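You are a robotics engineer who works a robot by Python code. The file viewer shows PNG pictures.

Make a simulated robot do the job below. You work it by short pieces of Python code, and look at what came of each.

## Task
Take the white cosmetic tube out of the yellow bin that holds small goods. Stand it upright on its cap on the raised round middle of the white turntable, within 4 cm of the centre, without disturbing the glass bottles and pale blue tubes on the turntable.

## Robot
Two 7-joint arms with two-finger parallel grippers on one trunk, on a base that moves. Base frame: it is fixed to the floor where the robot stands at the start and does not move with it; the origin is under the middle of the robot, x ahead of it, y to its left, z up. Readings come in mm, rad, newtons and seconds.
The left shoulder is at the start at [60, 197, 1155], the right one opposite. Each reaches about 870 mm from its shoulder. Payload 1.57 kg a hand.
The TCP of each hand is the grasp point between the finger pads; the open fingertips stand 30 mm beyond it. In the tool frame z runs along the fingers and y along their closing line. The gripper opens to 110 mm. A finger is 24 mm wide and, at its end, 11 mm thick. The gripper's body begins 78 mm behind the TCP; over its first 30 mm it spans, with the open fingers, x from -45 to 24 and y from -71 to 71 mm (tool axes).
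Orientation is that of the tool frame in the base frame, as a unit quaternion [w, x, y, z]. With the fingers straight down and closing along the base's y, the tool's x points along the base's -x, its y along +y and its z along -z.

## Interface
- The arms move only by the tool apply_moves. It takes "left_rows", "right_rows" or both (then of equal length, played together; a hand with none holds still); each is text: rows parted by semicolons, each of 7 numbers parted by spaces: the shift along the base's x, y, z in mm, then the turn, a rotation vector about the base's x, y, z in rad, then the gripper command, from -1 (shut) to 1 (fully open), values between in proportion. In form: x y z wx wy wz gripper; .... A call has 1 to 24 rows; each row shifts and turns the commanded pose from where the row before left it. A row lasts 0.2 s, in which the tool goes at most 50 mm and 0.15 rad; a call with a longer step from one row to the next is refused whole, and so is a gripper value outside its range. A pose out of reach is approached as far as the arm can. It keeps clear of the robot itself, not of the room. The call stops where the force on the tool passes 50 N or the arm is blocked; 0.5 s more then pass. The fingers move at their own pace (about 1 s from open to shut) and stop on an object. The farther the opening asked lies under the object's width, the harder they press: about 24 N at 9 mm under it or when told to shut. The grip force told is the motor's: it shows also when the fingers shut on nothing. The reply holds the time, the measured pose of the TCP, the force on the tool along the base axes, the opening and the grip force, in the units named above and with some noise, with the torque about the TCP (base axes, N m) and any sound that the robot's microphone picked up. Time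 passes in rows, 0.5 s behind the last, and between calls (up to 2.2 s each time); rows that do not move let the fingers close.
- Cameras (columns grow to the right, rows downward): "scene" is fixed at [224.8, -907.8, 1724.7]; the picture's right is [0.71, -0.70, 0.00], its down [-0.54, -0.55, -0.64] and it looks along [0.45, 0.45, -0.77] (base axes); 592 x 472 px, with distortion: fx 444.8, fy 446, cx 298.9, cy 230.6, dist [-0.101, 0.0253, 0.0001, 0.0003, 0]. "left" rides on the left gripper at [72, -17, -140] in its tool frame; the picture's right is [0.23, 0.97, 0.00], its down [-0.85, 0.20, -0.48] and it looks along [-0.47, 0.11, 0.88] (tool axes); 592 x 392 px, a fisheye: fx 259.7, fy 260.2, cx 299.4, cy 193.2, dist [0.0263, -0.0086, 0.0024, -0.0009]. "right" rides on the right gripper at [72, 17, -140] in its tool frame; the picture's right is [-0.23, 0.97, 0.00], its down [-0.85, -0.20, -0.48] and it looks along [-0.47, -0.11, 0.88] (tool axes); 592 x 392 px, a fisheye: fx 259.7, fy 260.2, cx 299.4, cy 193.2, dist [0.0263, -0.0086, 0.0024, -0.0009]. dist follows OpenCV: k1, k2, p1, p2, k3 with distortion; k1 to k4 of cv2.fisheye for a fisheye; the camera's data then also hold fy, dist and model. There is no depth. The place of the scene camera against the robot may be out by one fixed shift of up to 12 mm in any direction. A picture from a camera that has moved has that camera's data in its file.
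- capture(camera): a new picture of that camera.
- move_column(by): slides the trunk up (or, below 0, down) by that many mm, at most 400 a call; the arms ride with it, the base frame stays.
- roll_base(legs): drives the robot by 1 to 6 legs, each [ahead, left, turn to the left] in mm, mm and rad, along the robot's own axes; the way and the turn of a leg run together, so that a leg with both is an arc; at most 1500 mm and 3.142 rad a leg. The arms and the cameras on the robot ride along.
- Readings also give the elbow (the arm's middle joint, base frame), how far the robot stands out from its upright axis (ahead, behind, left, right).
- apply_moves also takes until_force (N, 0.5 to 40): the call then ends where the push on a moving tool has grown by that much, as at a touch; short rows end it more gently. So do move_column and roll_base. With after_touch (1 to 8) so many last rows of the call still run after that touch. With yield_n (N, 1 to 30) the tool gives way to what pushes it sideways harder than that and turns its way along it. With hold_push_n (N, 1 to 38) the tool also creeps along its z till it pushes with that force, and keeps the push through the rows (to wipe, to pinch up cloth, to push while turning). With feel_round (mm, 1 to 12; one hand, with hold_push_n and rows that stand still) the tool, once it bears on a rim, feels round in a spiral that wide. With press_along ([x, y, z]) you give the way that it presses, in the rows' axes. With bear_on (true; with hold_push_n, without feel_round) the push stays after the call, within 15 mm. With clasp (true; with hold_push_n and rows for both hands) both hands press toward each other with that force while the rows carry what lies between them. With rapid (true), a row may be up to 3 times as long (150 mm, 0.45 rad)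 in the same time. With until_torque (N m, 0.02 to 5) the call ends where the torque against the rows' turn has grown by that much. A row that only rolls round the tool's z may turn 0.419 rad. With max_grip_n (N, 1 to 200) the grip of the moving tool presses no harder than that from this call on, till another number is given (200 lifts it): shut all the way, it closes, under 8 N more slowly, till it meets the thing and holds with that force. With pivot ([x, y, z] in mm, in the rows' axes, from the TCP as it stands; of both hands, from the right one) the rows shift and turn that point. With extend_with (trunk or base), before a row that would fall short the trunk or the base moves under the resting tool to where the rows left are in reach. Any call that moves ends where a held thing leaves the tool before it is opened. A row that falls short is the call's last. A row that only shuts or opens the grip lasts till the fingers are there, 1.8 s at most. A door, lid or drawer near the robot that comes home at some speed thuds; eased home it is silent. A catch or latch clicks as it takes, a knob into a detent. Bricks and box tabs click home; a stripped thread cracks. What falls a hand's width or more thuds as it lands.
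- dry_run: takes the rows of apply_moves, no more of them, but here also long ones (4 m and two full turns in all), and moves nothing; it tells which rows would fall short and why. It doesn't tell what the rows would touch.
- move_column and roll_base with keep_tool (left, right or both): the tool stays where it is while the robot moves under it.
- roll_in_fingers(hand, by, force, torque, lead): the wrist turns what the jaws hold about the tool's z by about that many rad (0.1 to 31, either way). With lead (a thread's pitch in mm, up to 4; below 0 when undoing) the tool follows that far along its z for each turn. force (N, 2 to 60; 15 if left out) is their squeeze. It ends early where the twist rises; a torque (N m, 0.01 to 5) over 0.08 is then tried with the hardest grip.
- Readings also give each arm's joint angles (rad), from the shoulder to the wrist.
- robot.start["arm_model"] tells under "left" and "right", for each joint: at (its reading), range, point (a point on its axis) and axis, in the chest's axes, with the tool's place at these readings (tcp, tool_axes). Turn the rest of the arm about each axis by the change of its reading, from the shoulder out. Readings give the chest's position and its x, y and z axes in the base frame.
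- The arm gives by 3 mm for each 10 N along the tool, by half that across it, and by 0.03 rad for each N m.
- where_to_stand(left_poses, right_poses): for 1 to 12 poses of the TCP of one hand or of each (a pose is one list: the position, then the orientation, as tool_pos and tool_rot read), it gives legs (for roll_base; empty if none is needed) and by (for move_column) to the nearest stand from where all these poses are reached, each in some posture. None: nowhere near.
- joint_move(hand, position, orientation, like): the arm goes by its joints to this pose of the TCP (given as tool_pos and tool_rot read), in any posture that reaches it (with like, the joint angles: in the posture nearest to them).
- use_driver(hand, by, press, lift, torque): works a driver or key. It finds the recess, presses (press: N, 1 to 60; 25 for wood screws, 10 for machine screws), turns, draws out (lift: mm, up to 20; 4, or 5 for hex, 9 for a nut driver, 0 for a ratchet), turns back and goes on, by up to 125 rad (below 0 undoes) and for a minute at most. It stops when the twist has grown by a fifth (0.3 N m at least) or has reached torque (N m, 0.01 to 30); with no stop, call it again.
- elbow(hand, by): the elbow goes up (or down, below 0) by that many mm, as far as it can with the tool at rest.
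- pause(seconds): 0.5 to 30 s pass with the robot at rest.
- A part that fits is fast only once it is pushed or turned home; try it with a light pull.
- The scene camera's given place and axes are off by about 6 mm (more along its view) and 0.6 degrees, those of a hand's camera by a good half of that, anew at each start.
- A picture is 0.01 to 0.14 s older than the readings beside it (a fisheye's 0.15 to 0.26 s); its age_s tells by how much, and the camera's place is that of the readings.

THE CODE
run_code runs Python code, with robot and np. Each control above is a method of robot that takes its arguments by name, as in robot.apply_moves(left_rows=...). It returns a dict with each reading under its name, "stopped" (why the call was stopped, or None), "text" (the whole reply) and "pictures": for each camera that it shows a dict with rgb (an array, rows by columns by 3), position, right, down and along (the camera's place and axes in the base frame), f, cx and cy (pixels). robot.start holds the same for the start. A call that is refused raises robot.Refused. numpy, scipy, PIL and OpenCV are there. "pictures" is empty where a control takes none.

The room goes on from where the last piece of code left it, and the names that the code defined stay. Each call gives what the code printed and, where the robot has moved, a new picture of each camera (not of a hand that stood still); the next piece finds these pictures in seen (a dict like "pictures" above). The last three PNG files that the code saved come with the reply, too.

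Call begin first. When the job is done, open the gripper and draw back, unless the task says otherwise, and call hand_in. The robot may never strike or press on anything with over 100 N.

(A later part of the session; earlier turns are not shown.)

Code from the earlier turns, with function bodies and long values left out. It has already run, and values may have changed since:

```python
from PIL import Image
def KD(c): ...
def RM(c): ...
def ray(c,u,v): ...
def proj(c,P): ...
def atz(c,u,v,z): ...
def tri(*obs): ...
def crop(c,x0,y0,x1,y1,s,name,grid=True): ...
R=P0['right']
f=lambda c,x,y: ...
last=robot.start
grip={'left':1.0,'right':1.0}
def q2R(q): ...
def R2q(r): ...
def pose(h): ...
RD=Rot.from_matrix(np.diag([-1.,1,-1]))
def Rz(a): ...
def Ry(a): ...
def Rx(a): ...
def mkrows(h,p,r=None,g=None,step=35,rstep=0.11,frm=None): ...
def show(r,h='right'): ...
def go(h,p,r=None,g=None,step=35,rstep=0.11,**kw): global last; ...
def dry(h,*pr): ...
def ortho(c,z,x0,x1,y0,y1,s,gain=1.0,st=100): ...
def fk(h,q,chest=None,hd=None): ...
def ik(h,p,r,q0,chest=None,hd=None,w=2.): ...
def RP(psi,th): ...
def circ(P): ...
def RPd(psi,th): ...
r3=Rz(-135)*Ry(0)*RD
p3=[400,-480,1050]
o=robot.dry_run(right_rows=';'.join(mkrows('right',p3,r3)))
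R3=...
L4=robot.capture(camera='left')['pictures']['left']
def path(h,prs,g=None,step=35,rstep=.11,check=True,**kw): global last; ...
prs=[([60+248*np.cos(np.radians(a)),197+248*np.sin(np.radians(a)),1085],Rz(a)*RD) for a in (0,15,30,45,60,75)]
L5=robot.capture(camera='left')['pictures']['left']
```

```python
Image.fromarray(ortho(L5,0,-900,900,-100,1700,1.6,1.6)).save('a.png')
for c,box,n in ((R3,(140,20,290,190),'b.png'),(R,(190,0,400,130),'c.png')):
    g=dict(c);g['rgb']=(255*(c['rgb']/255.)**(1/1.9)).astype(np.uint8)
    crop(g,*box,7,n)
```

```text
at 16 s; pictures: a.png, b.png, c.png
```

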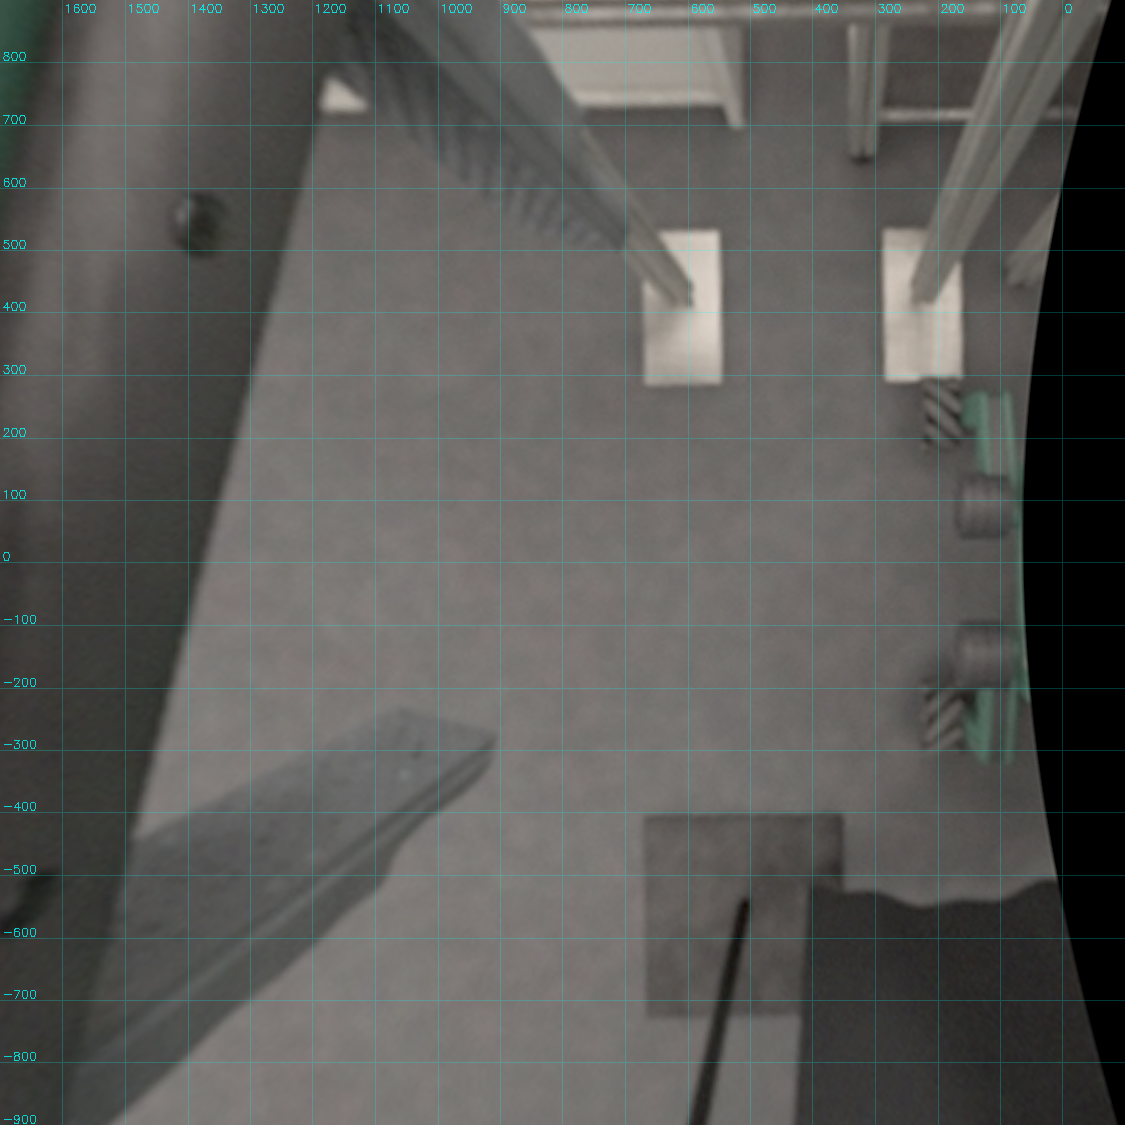

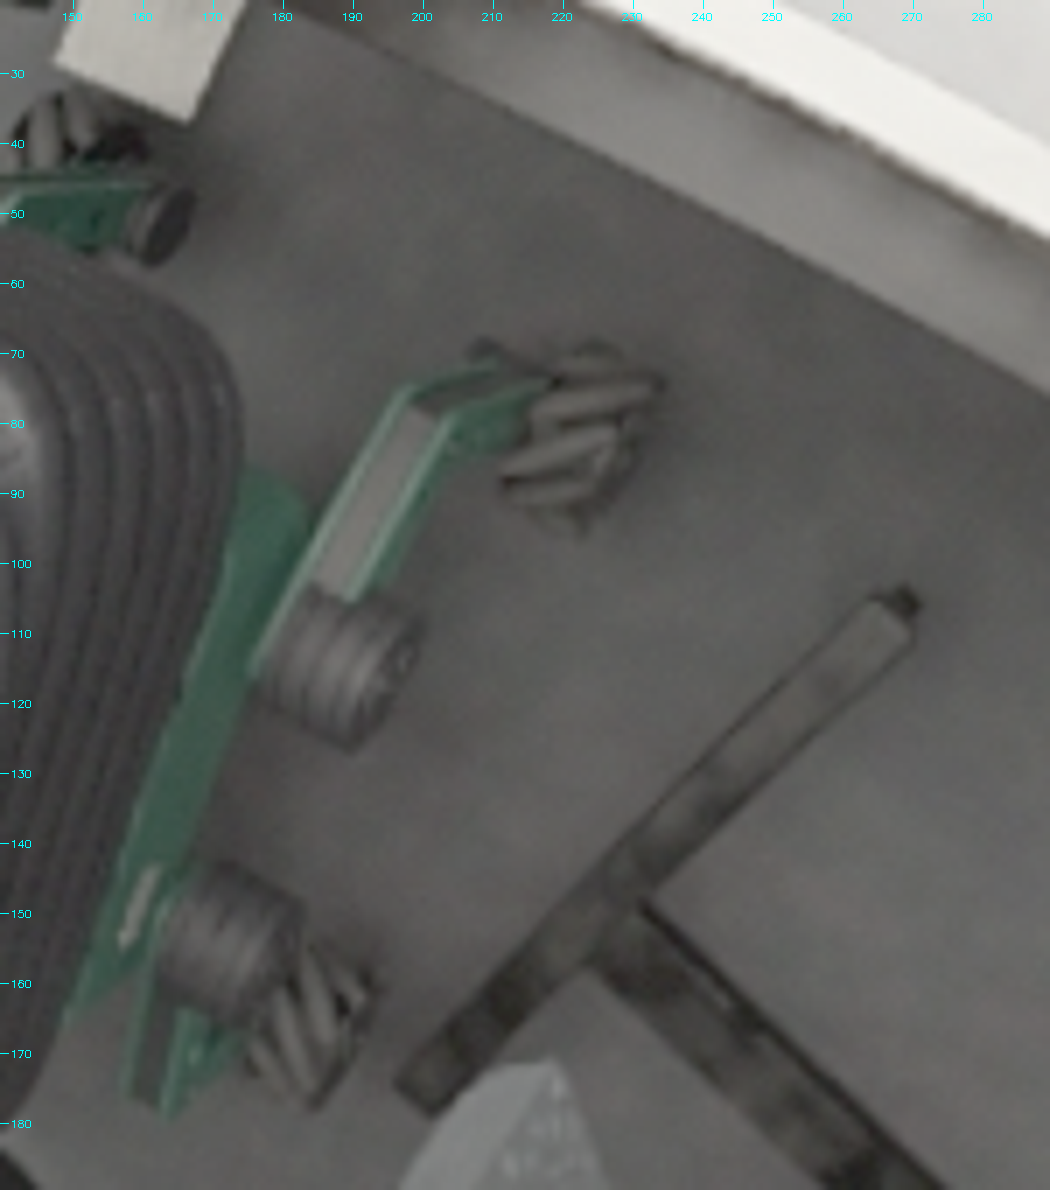

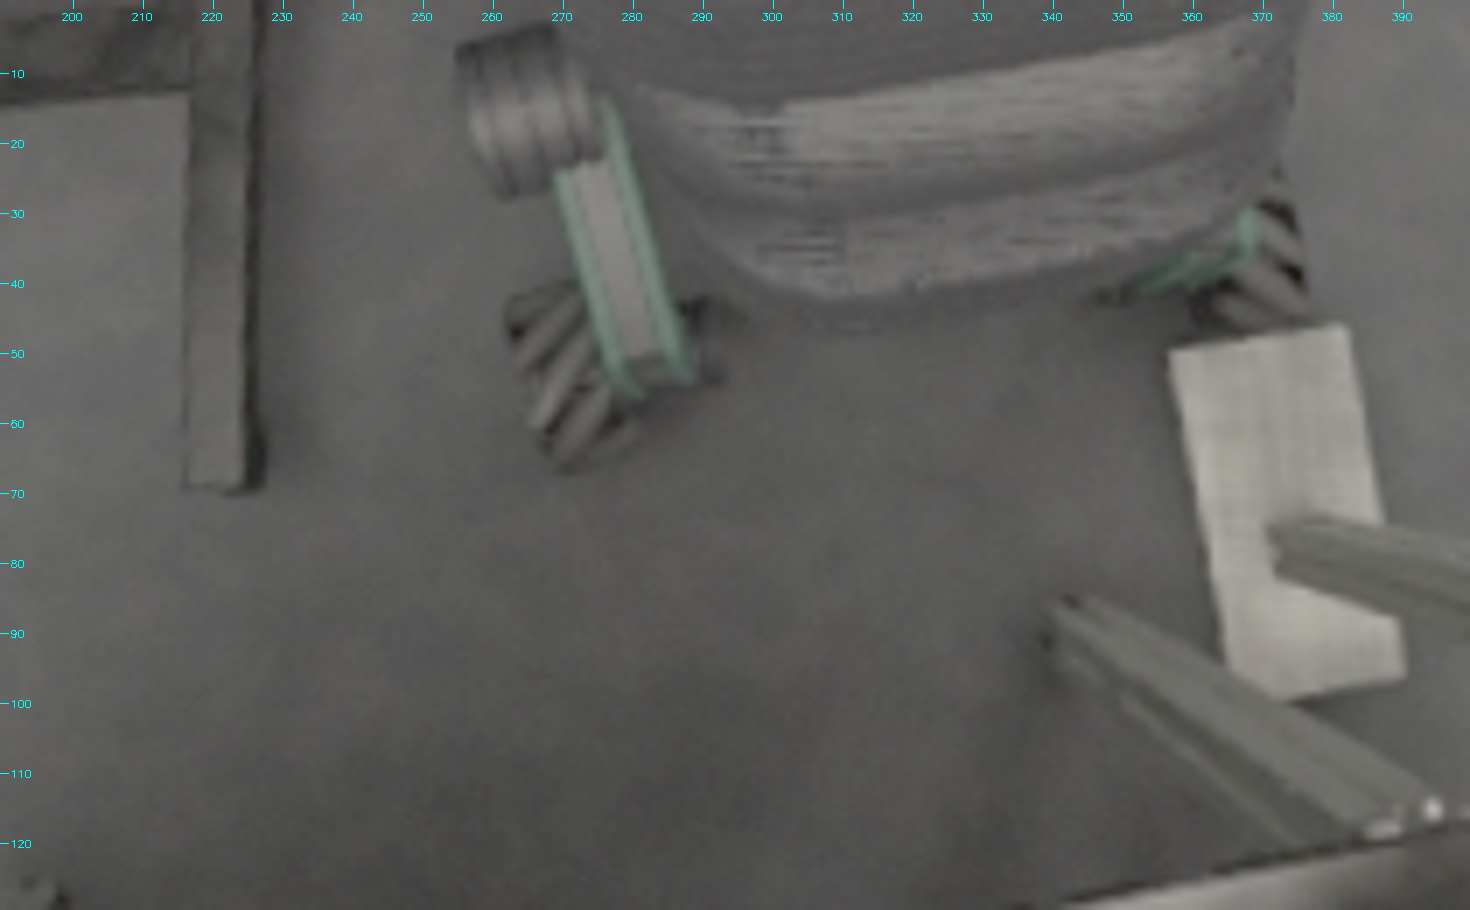

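```python
print('tip left top',tri((R3,263.8,105),(R,224.5,69)),'tip right top',tri((R3,269.8,110.5),(R,216,69)))
print('junction',tri((R3,231.5,148),(R,216.8,12.7)))
for z in (80,100,120): print(z,'rear left',atz(R3,196,174,z).round(),'front left',atz(R3,263.8,105,z).round(),atz(R,224.5,69,z).round())
print('FR wheel outer',atz(R3,227,85,55).round(),atz(R,262.3,46,70).round(),atz(R,265.5,61,80).round(),'front',atz(R,271,67,55).round(), 'inner motor',atz(R,293.5,54,55).round())
print('RR wheel outer',atz(R3,192.5,162,55).round(),atz(R3,185,178,55).round())
print('plate',atz(R,357,49.7,5).round(),atz(R,382,46,5).round(),atz(R3,167,37,5).round(),atz(R3,147.5,29,5).round())
print('table leg',atz(R,342.5,84.5,0).round(),atz(R,339.5,91,0).round(),atz(R,346,84.5,0).round())
print('hip motor',tri((R3,198,113.5),(R,256,15)))
```

```text
tip left top (array([ 237. , -406.2,  105.5]), [5.6, 5.6]) tip right top (array([ 227.5, -440.6,  106.7]), [7.9, 7.9])
junction (array([  -9.5, -373.5,   99.1]), [7.8, 7.8])
80 rear left [-223. -268.   80.] front left [ 237. -403.   80.] [ 231. -416.   80.]
100 rear left [-211. -271.  100.] front left [ 241. -404.  100.] [ 232. -410.  100.]
120 rear left [-198. -274.  120.] front left [ 245. -404.  120.] [ 233. -405.  120.]
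FR wheel outer [ 230. -216.   55.] [ 181. -234.   70.] [ 249. -236.   80.] front [ 279. -222.   55.] inner motor [ 248. -115.   55.]
RR wheel outer [-188. -223.   55.] [-292. -219.   55.]
plate [282. 167.   5.] [281. 287.   5.] [292. 172.   5.] [288. 294.   5.]
table leg [430.  71.   0.] [457.  52.   0.] [433.  87.   0.]
hip motor (array([  92.7, -201.2,  223.6]), [19.3, 19.3])
at 16 s; pictures: none, as the robot has not moved
```

```python
ok=path('right',[([400,-650,1120],Rz(-115)*Ry(-55)*RD)])
R6=robot.capture(camera='right')['pictures']['right']
g=dict(R6);g['rgb']=(255*(R6['rgb']/255.)**(1/1.8)).astype(np.uint8)
crop(g,0,0,592,392,3,'a.png')
```

```text
t 19.3 stopped None | pos [398.8, -649.6, 1119.0] rot [0.247, 0.749, 0.478, -0.387] F [0.3, 0.2, 0.2] open 109.8 gf 0.1 
  elbow [358.5, -182.8, 1253.0] j [-0.168, 1.251, -1.524, 1.449, 0.489, 0.913, 1.007]
at 19 s; pictures: scene, right, a.png
```

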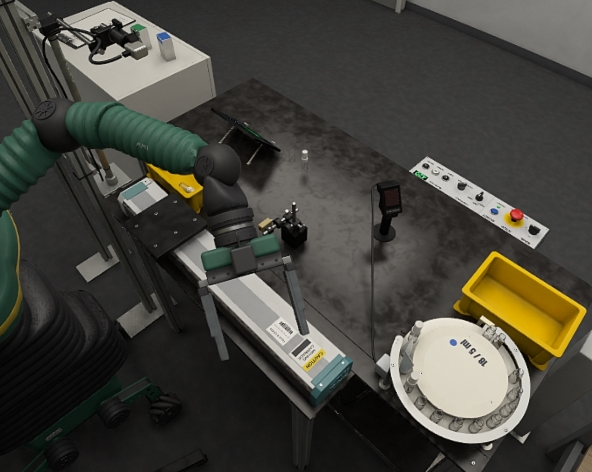

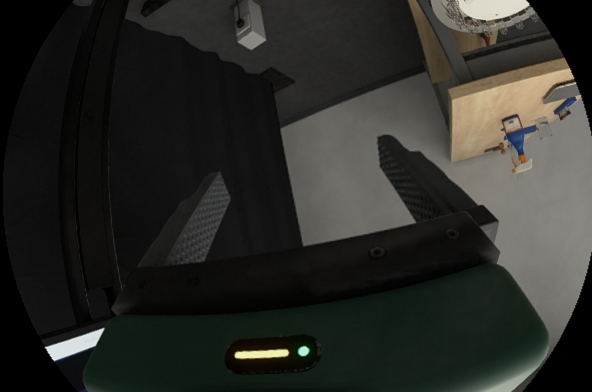

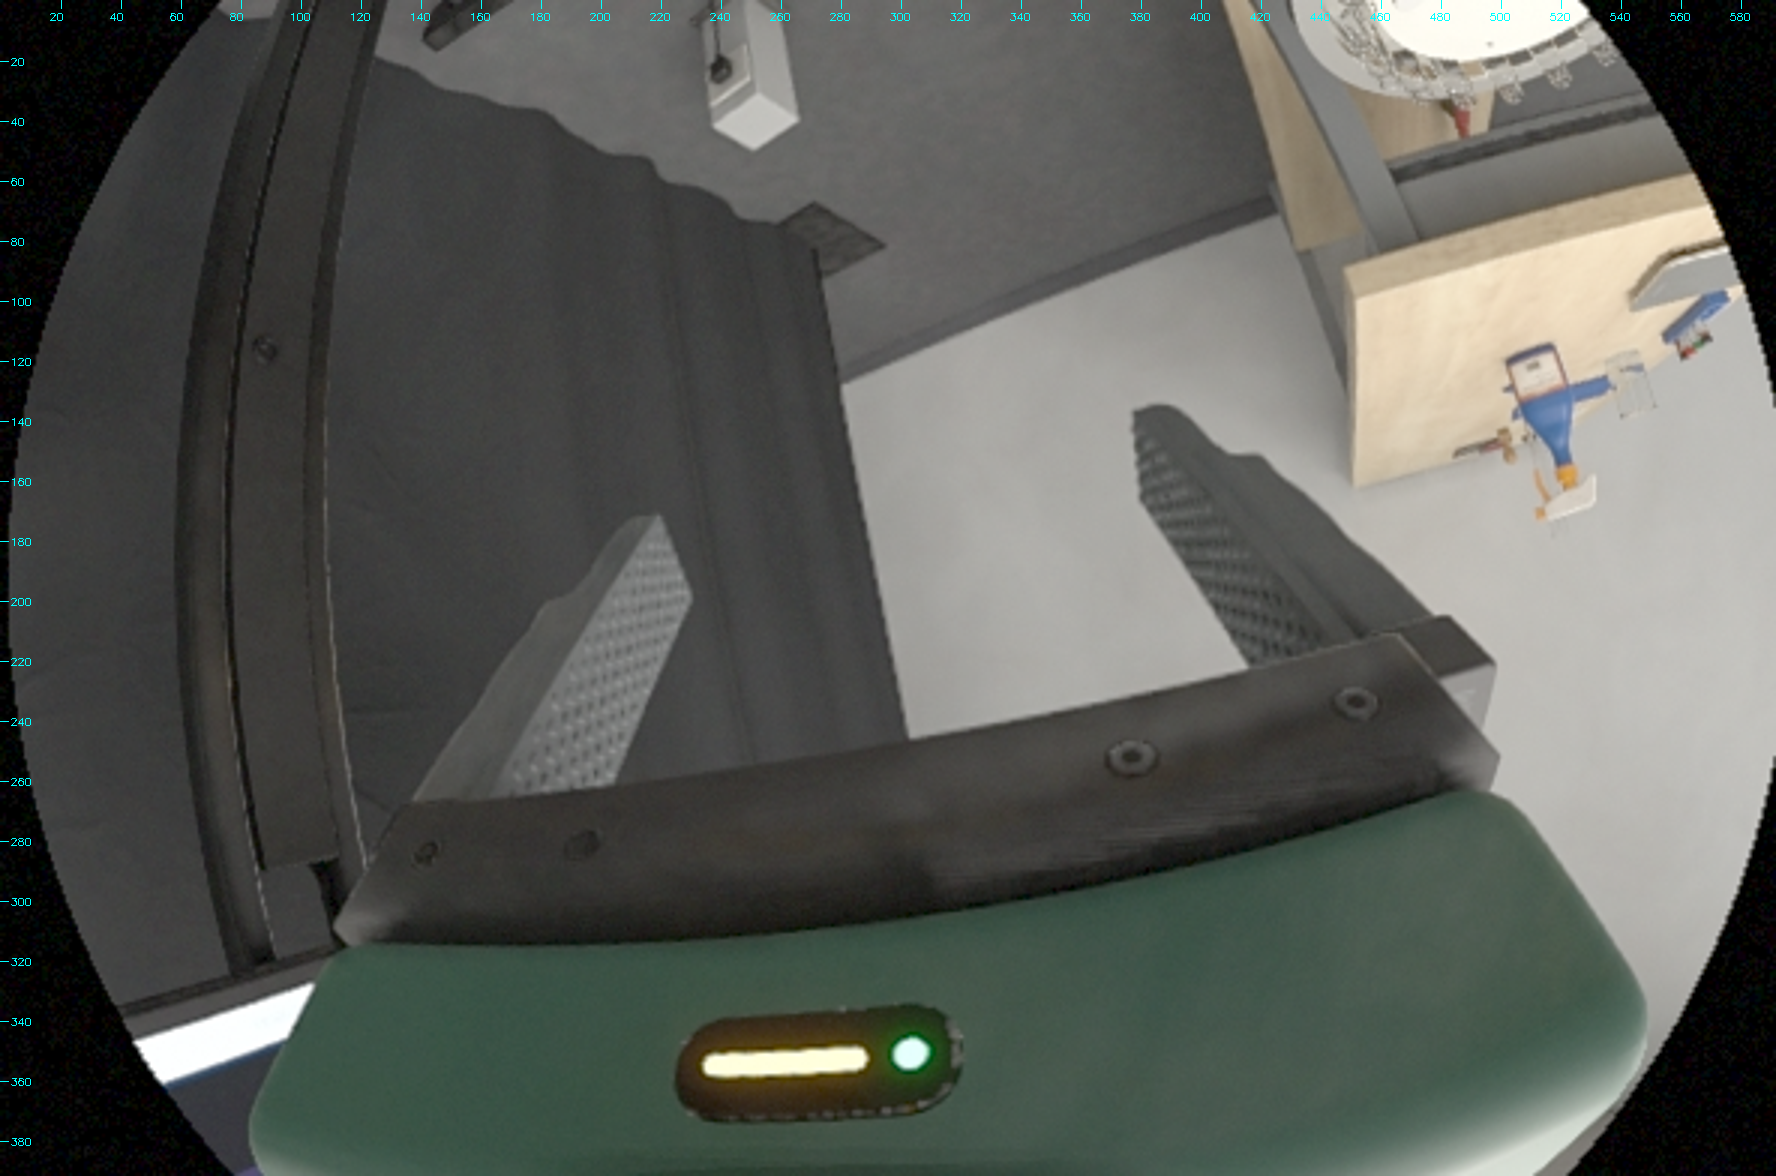

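```python
tv=np.array([.959,-.284,0]);nv=np.array([.284,.959,0])
def att(c,u,v,t):
    o,d=ray(c,u,v);P=o+d*(t-o@tv)/(d@tv);return P.round(),round(P@nv)
for t in (60,100,140): print(t,att(R6,41,335,t),att(R6,111,317,t),att(R6,95,117,t))
ok=path('right',[([330,-560,1150],Rz(-150)*Ry(-75)*RD)])
R7=robot.capture(camera='right')['pictures']['right']
g=dict(R7);g['rgb']=(255*(R7['rgb']/255.)**(1/1.5)).astype(np.uint8)
crop(g,0,0,592,392,2,'a.png')
```

```text
60 (array([ -84., -495., 1267.]), -499) (array([-134., -662., 1272.]), -673) (array([-134., -663.,  810.]), -674)
100 (array([ -43., -497., 1258.]), -489) (array([ -89., -651., 1263.]), -650) (array([ -89., -653.,  834.]), -651)
140 (array([  -2., -498., 1249.]), -478) (array([ -44., -641., 1253.]), -627) (array([ -44., -642.,  858.]), -628)
t 21.1 stopped None | pos [327.8, -558.0, 1148.8] rot [0.163, 0.765, 0.206, -0.588] F [0.1, -0.2, 0.3] open 109.8 gf 0.2 
  elbow [371.9, -173.9, 1170.6] j [-0.188, 1.534, -1.7, 1.337, 0.267, 1.497, 1.421]
at 21 s; pictures: scene, right, a.png
```

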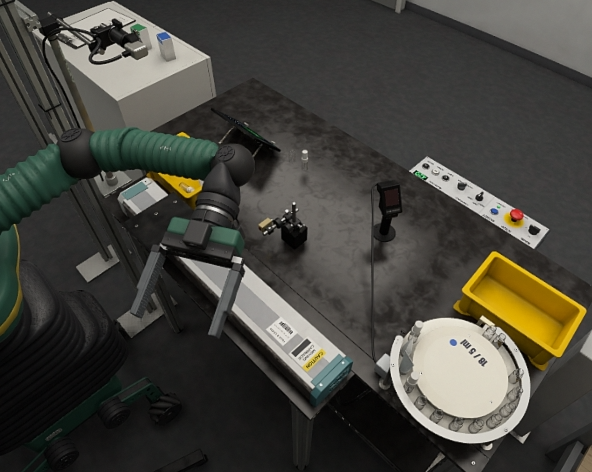

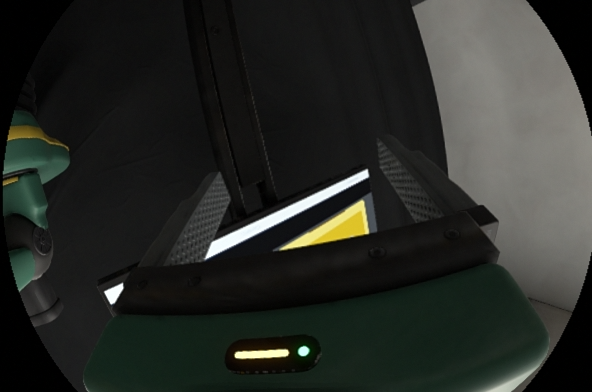

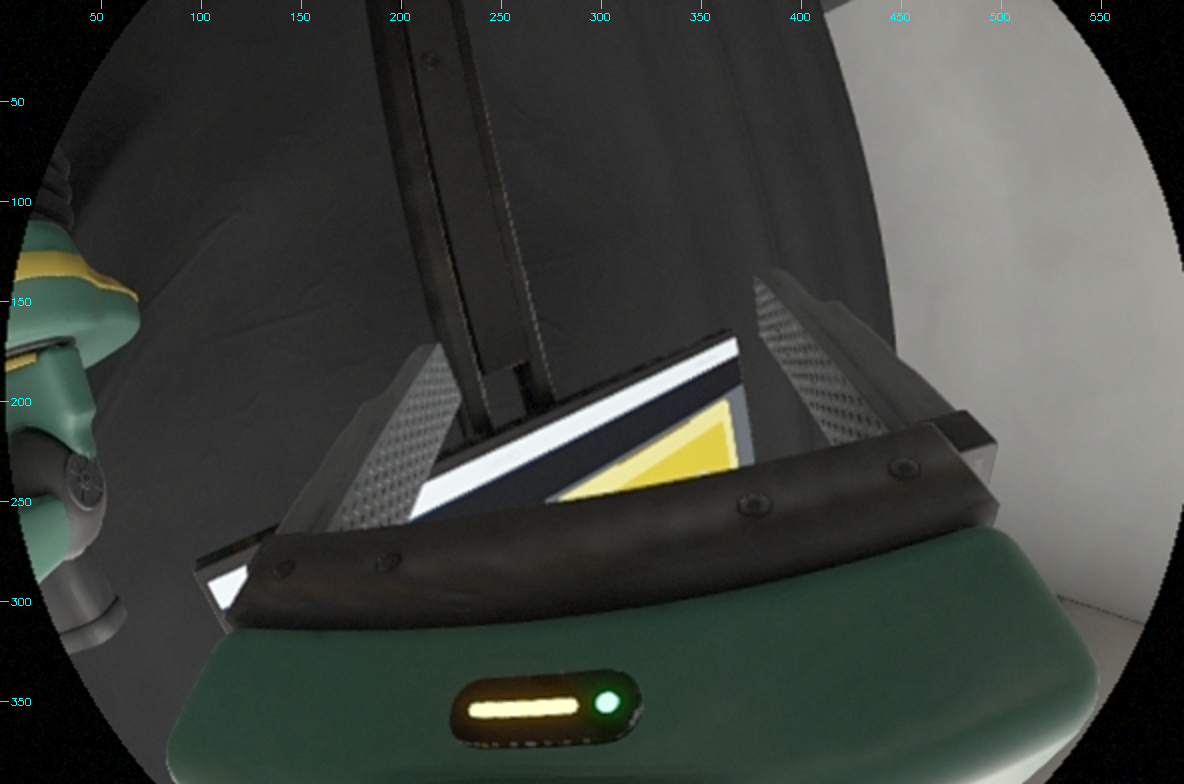

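```python
print('screw',tri((R6,88.3,116.5),(R7,215.5,30)))
for t in (60,100,140): print(t,att(R7,98,284,t),att(R7,368,167,t))
ok=path('right',[([400,-620,1150],Rz(-100)*Ry(-50)*RD),([470,-480,1150],Rz(-40)*Ry(-15)*RD)])
```

```text
screw (array([ -84. , -634.2,  839.1]), [1.0, 1.0])
60 (array([ -15., -261., 1276.]), -254) (array([ -268., -1117.,  1294.]), -1148)
100 (array([  22., -279., 1264.]), -261) (array([ -213., -1070.,  1281.]), -1087)
140 (array([  58., -296., 1252.]), -268) (array([ -157., -1024.,  1267.]), -1026)
t 25.6 stopped None | pos [473.7, -481.1, 1149.8] rot [0.12, 0.338, 0.932, -0.051] F [-0.3, 0.3, 0.2] open 109.8 gf 0.0 
  elbow [225.3, -206.0, 1421.9] j [-0.145, 0.48, -1.012, 1.538, 0.461, 1.093, -0.229]
at 26 s; pictures: scene, right
```

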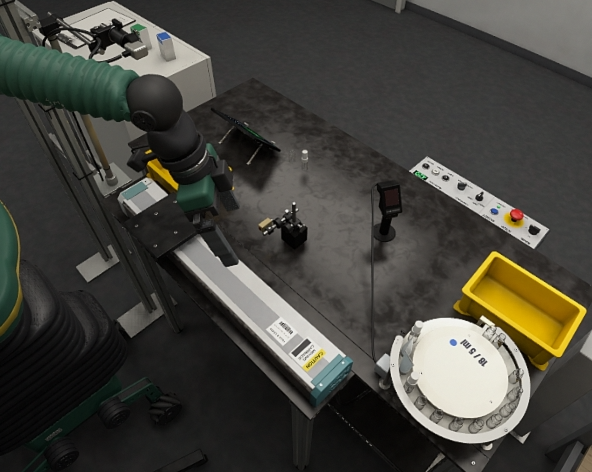

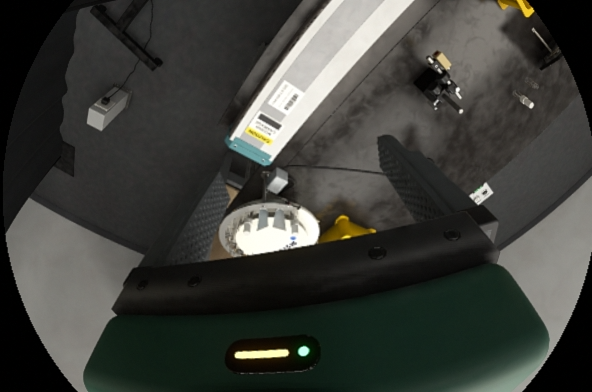

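```python
prs=[([60+250*np.cos(np.radians(a)),197+250*np.sin(np.radians(a)),1085],Rz(a)*RD) for a in (90,105)]
path('left',prs)
path('right',[([520,-420,1200],Rz(-40)*Ry(-15)*RD)])
last=robot.move_column(by=-230);print(last['text'])
S8=robot.capture(camera='scene')['pictures']['scene']
```

```text
t 27.1 stopped None | pos [-6.0, 437.6, 1085.8] rot [-0.005, 0.794, -0.608, -0.001] F [-0.3, -0.1, 0.8] open 109.9 gf 0.2 
  elbow [9.5, 152.4, 1461.5] j [1.059, -0.288, -0.682, 2.354, -0.204, 1.018, 0.218]
t 28.2 stopped None | pos [520.0, -422.3, 1200.5] rot [0.12, 0.336, 0.933, -0.043] F [0.2, 0.5, -0.2] open 109.8 gf 0.1 
  elbow [229.6, -188.0, 1420.3] j [-0.23, 0.504, -1.002, 1.328, 0.433, 1.272, -0.038]
clock: 30.4
left_tool_pos: [-5.4, 436.8, 950.5]
left_tool_rot: [-0.003, 0.793, -0.61, -0.001]
left_force: [0.5, -0.6, -0.8]
left_torque: [-0.03, 0.02, 0.01]
left_opening: 109.9
left_gripper_force: 0.1
left_joint angles: [1.075, -0.286, -0.665, 2.354, -0.202, 1.018, 0.215]
left_elbow: [14.2, 151.2, 1326.2]
left hand out of reach, approached as far as the arm can: row 1 (row 1: the arm would meet the robot's body; short by 95.0 mm and 0.0 rad)
right_tool_pos: [518.0, -423.2, 1064.2]
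right_tool_rot: [0.122, 0.335, 0.933, -0.041]
right_force: [-0.7, 0.5, -0.2]
right_torque: [0.01, -0.02, -0.03]
right_opening: 109.8
right_gripper_force: 0.1
right_joint angles: [-0.246, 0.511, -1.031, 1.333, 0.452, 1.276, -0.054]
right_elbow: [228.4, -186.2, 1279.1]
trunk travel left (down, up): [-515.0, 475.0]
robot x, y, heading: [-1.9, -0.1, 0.003]
stands out: [575.0, 290.0, 484.0, 486.0]
chest position: [0.5, 0.9, 1018.5]
chest axes: [[1.0, 0.0, -0.0008], [0.0, 1.0, 0.0001], [0.0008, -0.0001, 1.0]]
at 30 s; pictures: scene, right, left
```

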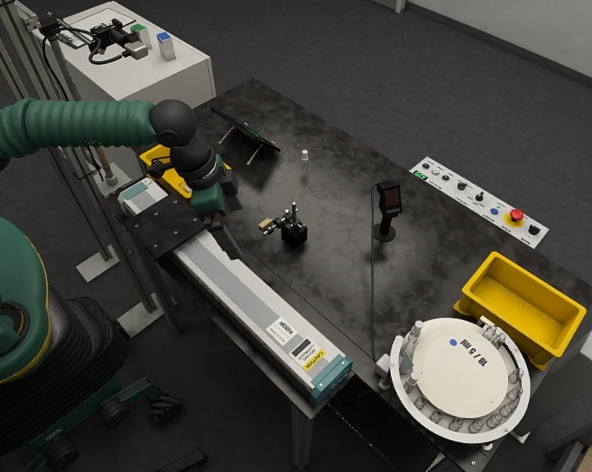

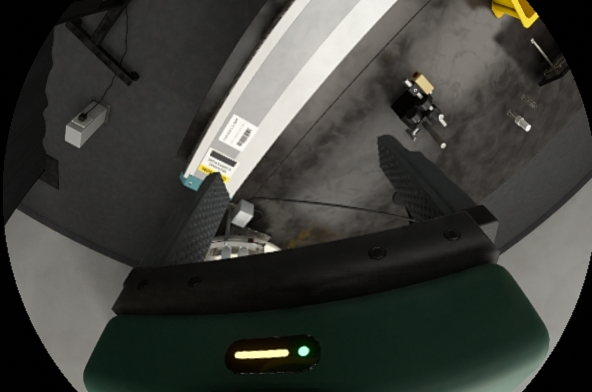

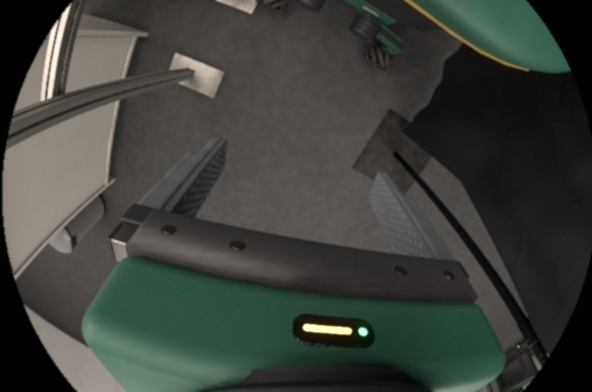

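```python
path('left',[([-10,500,1000],Rz(105)*RD),([-10,500,1000],Rz(10)*RD)])
last=robot.move_column(by=-80);print(last['text'])
```

```text
t 35.3 stopped None | pos [-10.0, 501.3, 998.8] rot [-0.003, -0.089, 0.996, -0.003] F [0.8, 0.0, -0.3] open 109.9 gf 0.0 
  elbow [33.2, 203.5, 1328.7] j [0.888, -0.113, -0.852, 2.046, -0.099, 1.175, -1.518]
clock: 36.9
left_tool_pos: [-9.4, 500.6, 919.6]
left_tool_rot: [-0.003, -0.09, 0.996, -0.002]
left_force: [0.8, 0.3, -0.5]
left_torque: [0.01, -0.02, -0.01]
left_opening: 109.9
left_gripper_force: 0.1
left_joint angles: [0.883, -0.115, -0.853, 2.046, -0.101, 1.176, -1.515]
left_elbow: [32.9, 207.1, 1252.3]
right_tool_pos: [518.3, -422.9, 985.9]
right_tool_rot: [0.122, 0.336, 0.933, -0.042]
right_force: [0.2, 0.4, 0.0]
right_torque: [-0.01, 0.01, 0.01]
right_opening: 109.8
right_gripper_force: 0.1
right_joint angles: [-0.243, 0.511, -1.028, 1.33, 0.45, 1.276, -0.052]
right_elbow: [231.3, -188.7, 1200.4]
trunk travel left (down, up): [-435.0, 555.0]
robot x, y, heading: [-1.9, -0.1, 0.003]
stands out: [575.0, 290.0, 572.0, 486.0]
chest position: [0.0, 0.2, 938.4]
chest axes: [[1.0, 0.0, -0.0008], [0.0, 1.0, -0.0002], [0.0008, 0.0002, 1.0]]
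at 37 s; pictures: scene, right, left
```

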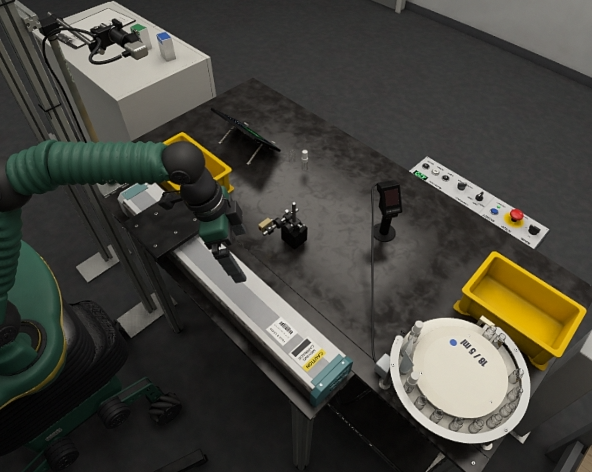

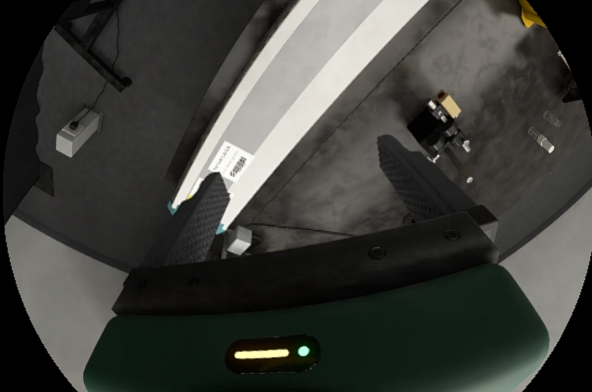

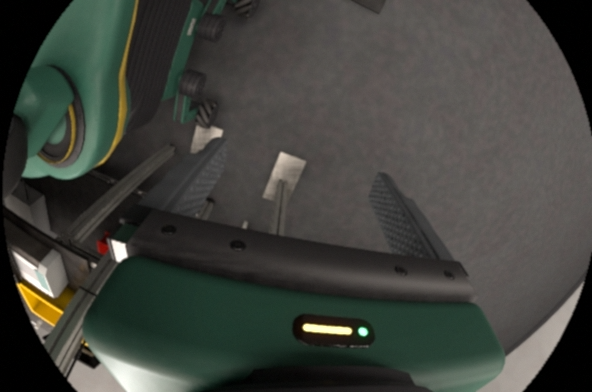

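```python
def base():
    x,y,h=last['robot x, y, heading'];c=np.array([x,y,0]);print('base',x,y,'hd',round(np.degrees(h),2),'t',round(c@tv,1),'n',round(c@nv,1),last['stopped']);return c,h
last=robot.roll_base(legs=[[-70,0,0]]);base()
if not last['stopped']:
    last=robot.roll_base(legs=[[0,0,float(np.radians(-16.5))]]);base()
print(last['text'])
```

```text
base -72.5 -2.0 hd -0.0 t -69.0 n -22.5 None
base -70.8 -2.8 hd -17.02 t -67.1 n -22.8 None
clock: 39.7
left_tool_pos: [62.6, 481.7, 918.0]
left_tool_rot: [-0.004, 0.057, 0.998, -0.002]
left_force: [0.0, -0.3, -0.5]
left_torque: [-0.01, 0.01, -0.01]
left_opening: 109.9
left_gripper_force: 0.0
left_joint angles: [0.883, -0.115, -0.853, 2.047, -0.101, 1.175, -1.515]
left_elbow: [20.3, 189.3, 1250.4]
right_tool_pos: [302.7, -553.2, 985.0]
right_tool_rot: [0.113, 0.469, 0.874, -0.059]
right_force: [-0.2, -0.3, -0.3]
right_torque: [-0.01, -0.01, 0.03]
right_opening: 109.8
right_gripper_force: 0.0
right_joint angles: [-0.243, 0.511, -1.028, 1.332, 0.452, 1.276, -0.052]
right_elbow: [91.6, -246.5, 1202.6]
trunk travel left (down, up): [-435.0, 555.0]
robot x, y, heading: [-70.8, -2.8, -0.297]
stands out: [575.0, 329.0, 573.0, 485.0]
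chest position: [-70.6, 0.4, 938.7]
chest axes: [[0.9574, -0.2887, -0.001], [0.2887, 0.9574, -0.0007], [0.0011, 0.0004, 1.0]]
at 40 s; pictures: scene, right, left
```

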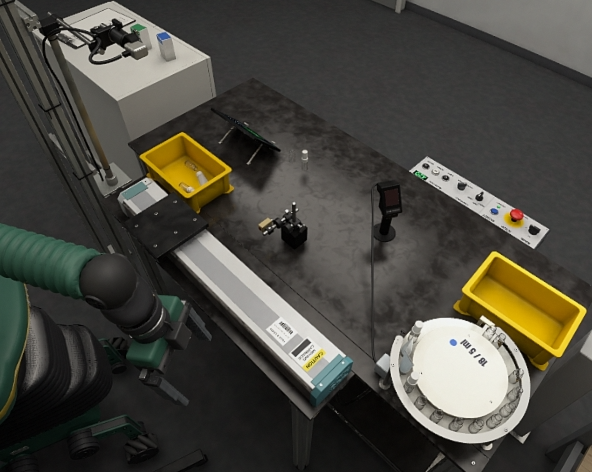

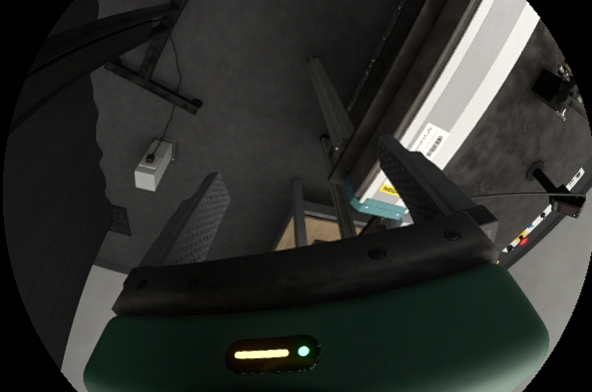

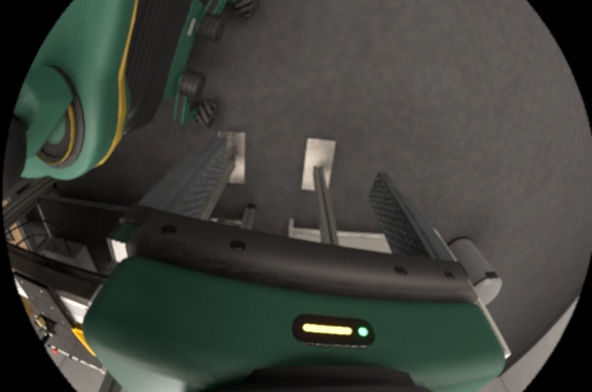

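```python
last=robot.roll_base(legs=[[120,0,0]]);c,h=base()
path('right',[([370,-470,985],Rz(-125)*RD)])
def floorview(cam,name,z=55):
    c=robot.capture(camera=cam)['pictures'][cam]
    Image.fromarray(ortho(c,z,-350,650,-650,450,1.0,2.0)).save(name);return c
Ra=floorview('right','a.png',80);La=floorview('left','b.png',30)
```

```text
base 47.1 -36.1 hd -16.79 t 55.4 n -21.2 None
t 44.6 stopped None | pos [368.6, -471.2, 984.9] rot [-0.001, 0.887, 0.461, 0.001] F [-0.6, -0.3, 0.2] open 109.8 gf 0.0 
  elbow [183.9, -219.0, 1218.4] j [-0.696, 0.429, -1.372, 1.562, 0.424, 1.496, 1.199]
at 45 s; pictures: scene, right, left, a.png, b.png
```

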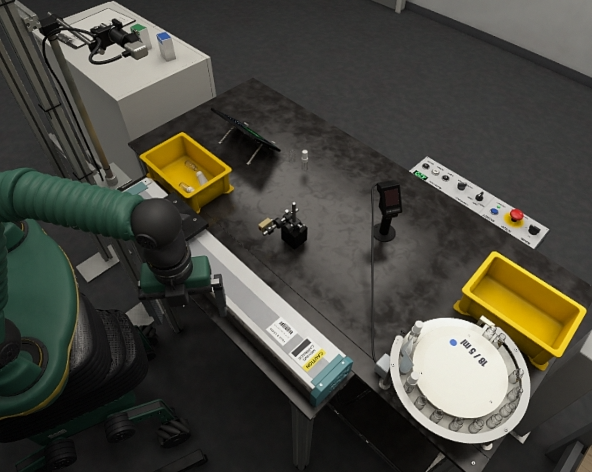

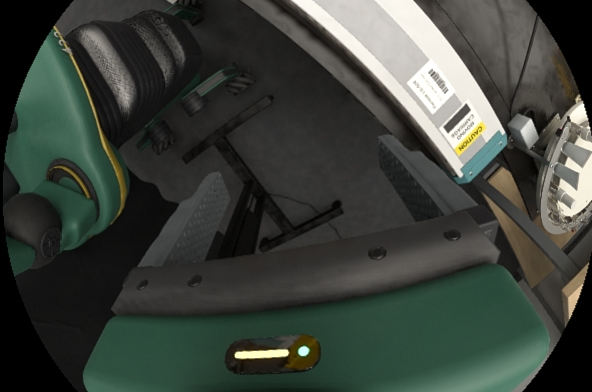

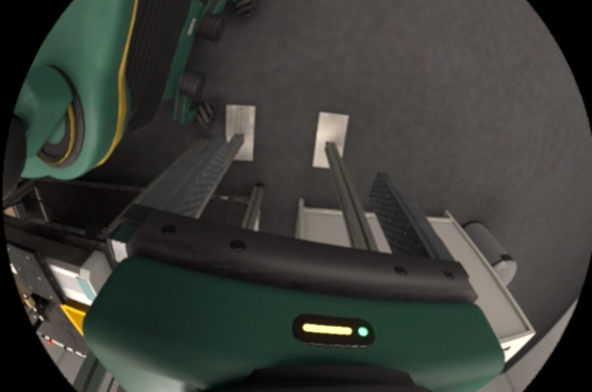

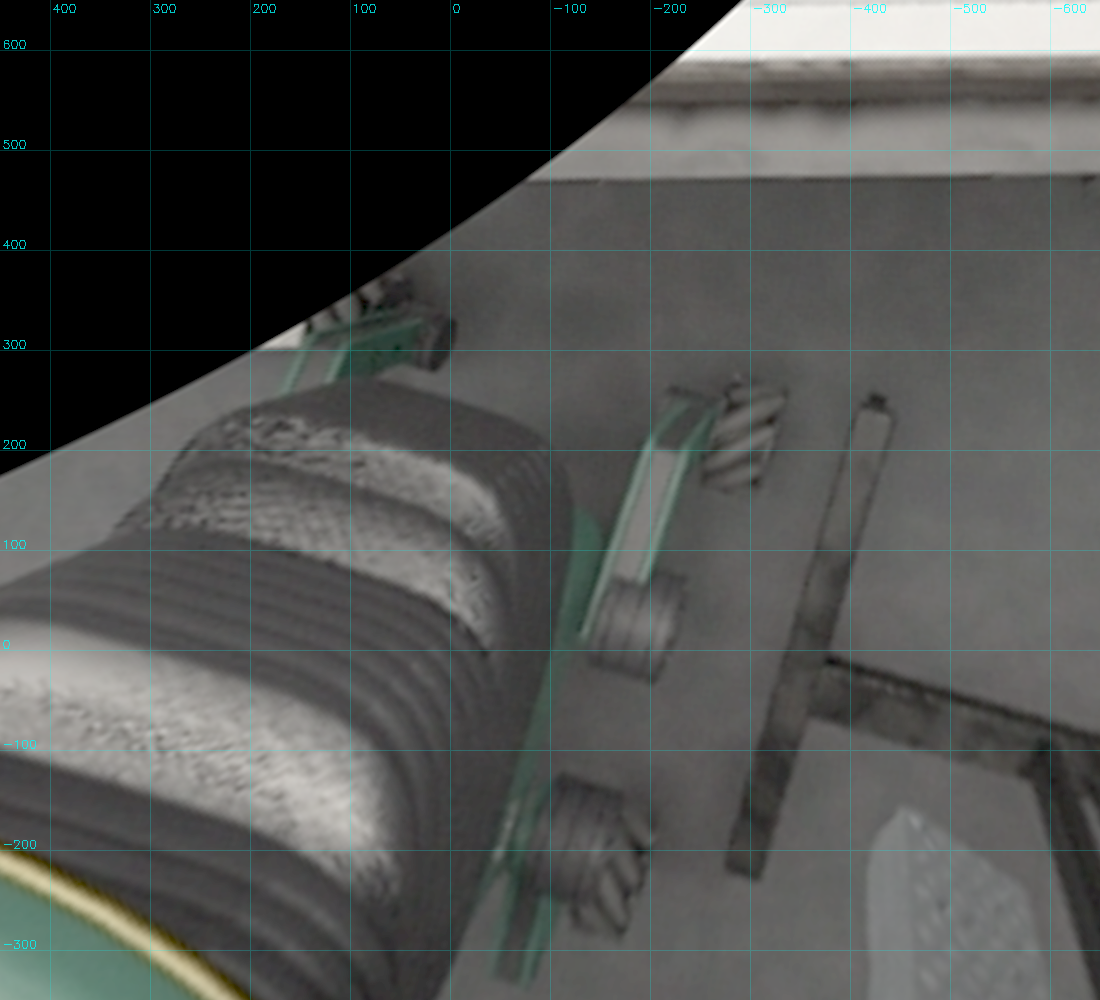

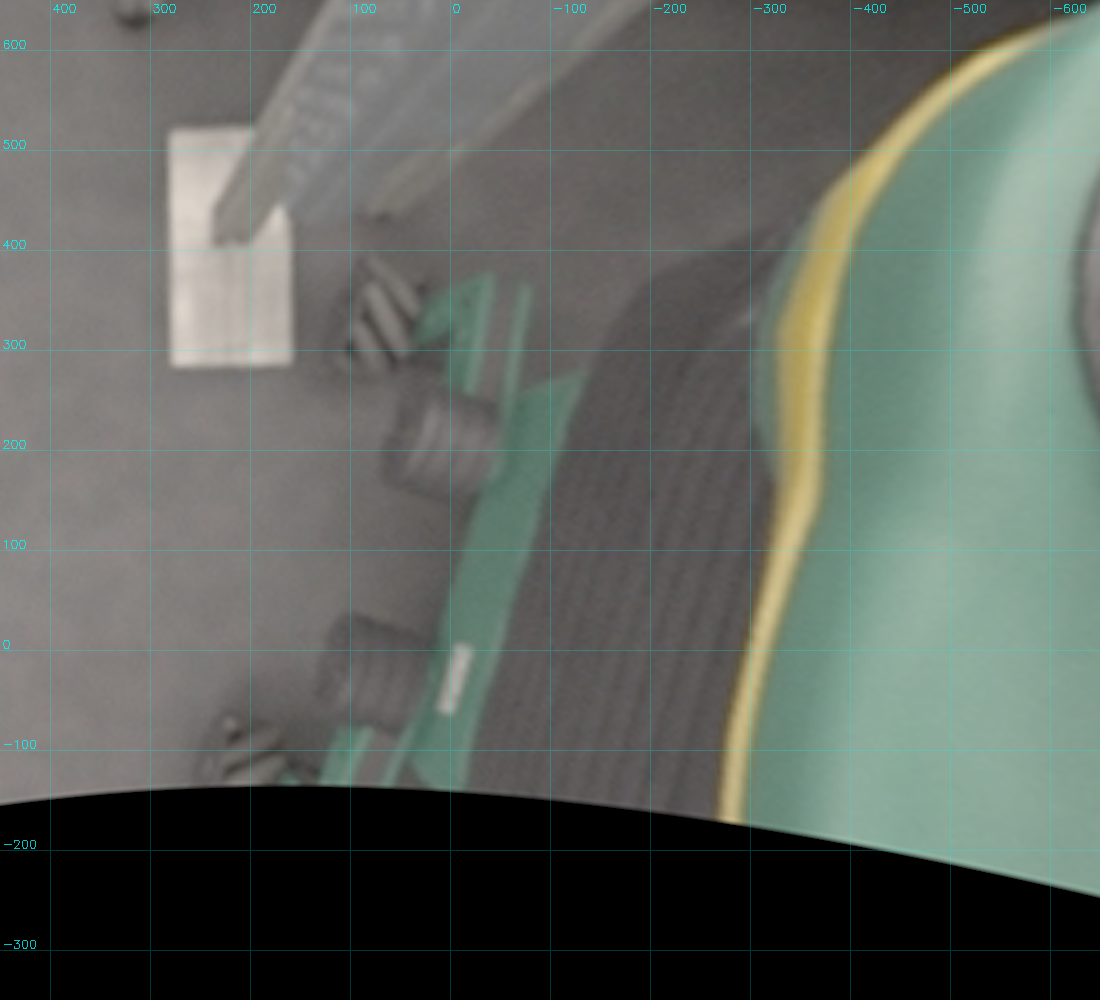

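```python
last=robot.roll_base(legs=[[0,-54,0]]);c,h=base()
p,r=pose('left')
path('left',[([230,380,900],Rz(-70)*RD)])
Ra=floorview('right','a.png',80);La=floorview('left','b.png',10)
```

```text
base 32.8 -67.2 hd -16.56 t 50.5 n -55.1 stopped in leg 1: the robot was blocked (the scanner: something stands in the base's way); the commanded pose is now the measured one
t 50.1 stopped None | pos [231.4, 380.0, 898.0] rot [0.0, 0.572, 0.82, -0.002] F [-1.2, 0.1, -0.2] open 109.9 gf 0.1 
  elbow [102.7, 115.0, 1248.2] j [0.653, -0.201, -0.819, 2.173, -0.166, 1.115, -2.313]
at 50 s; pictures: scene, right, left, a.png, b.png
```

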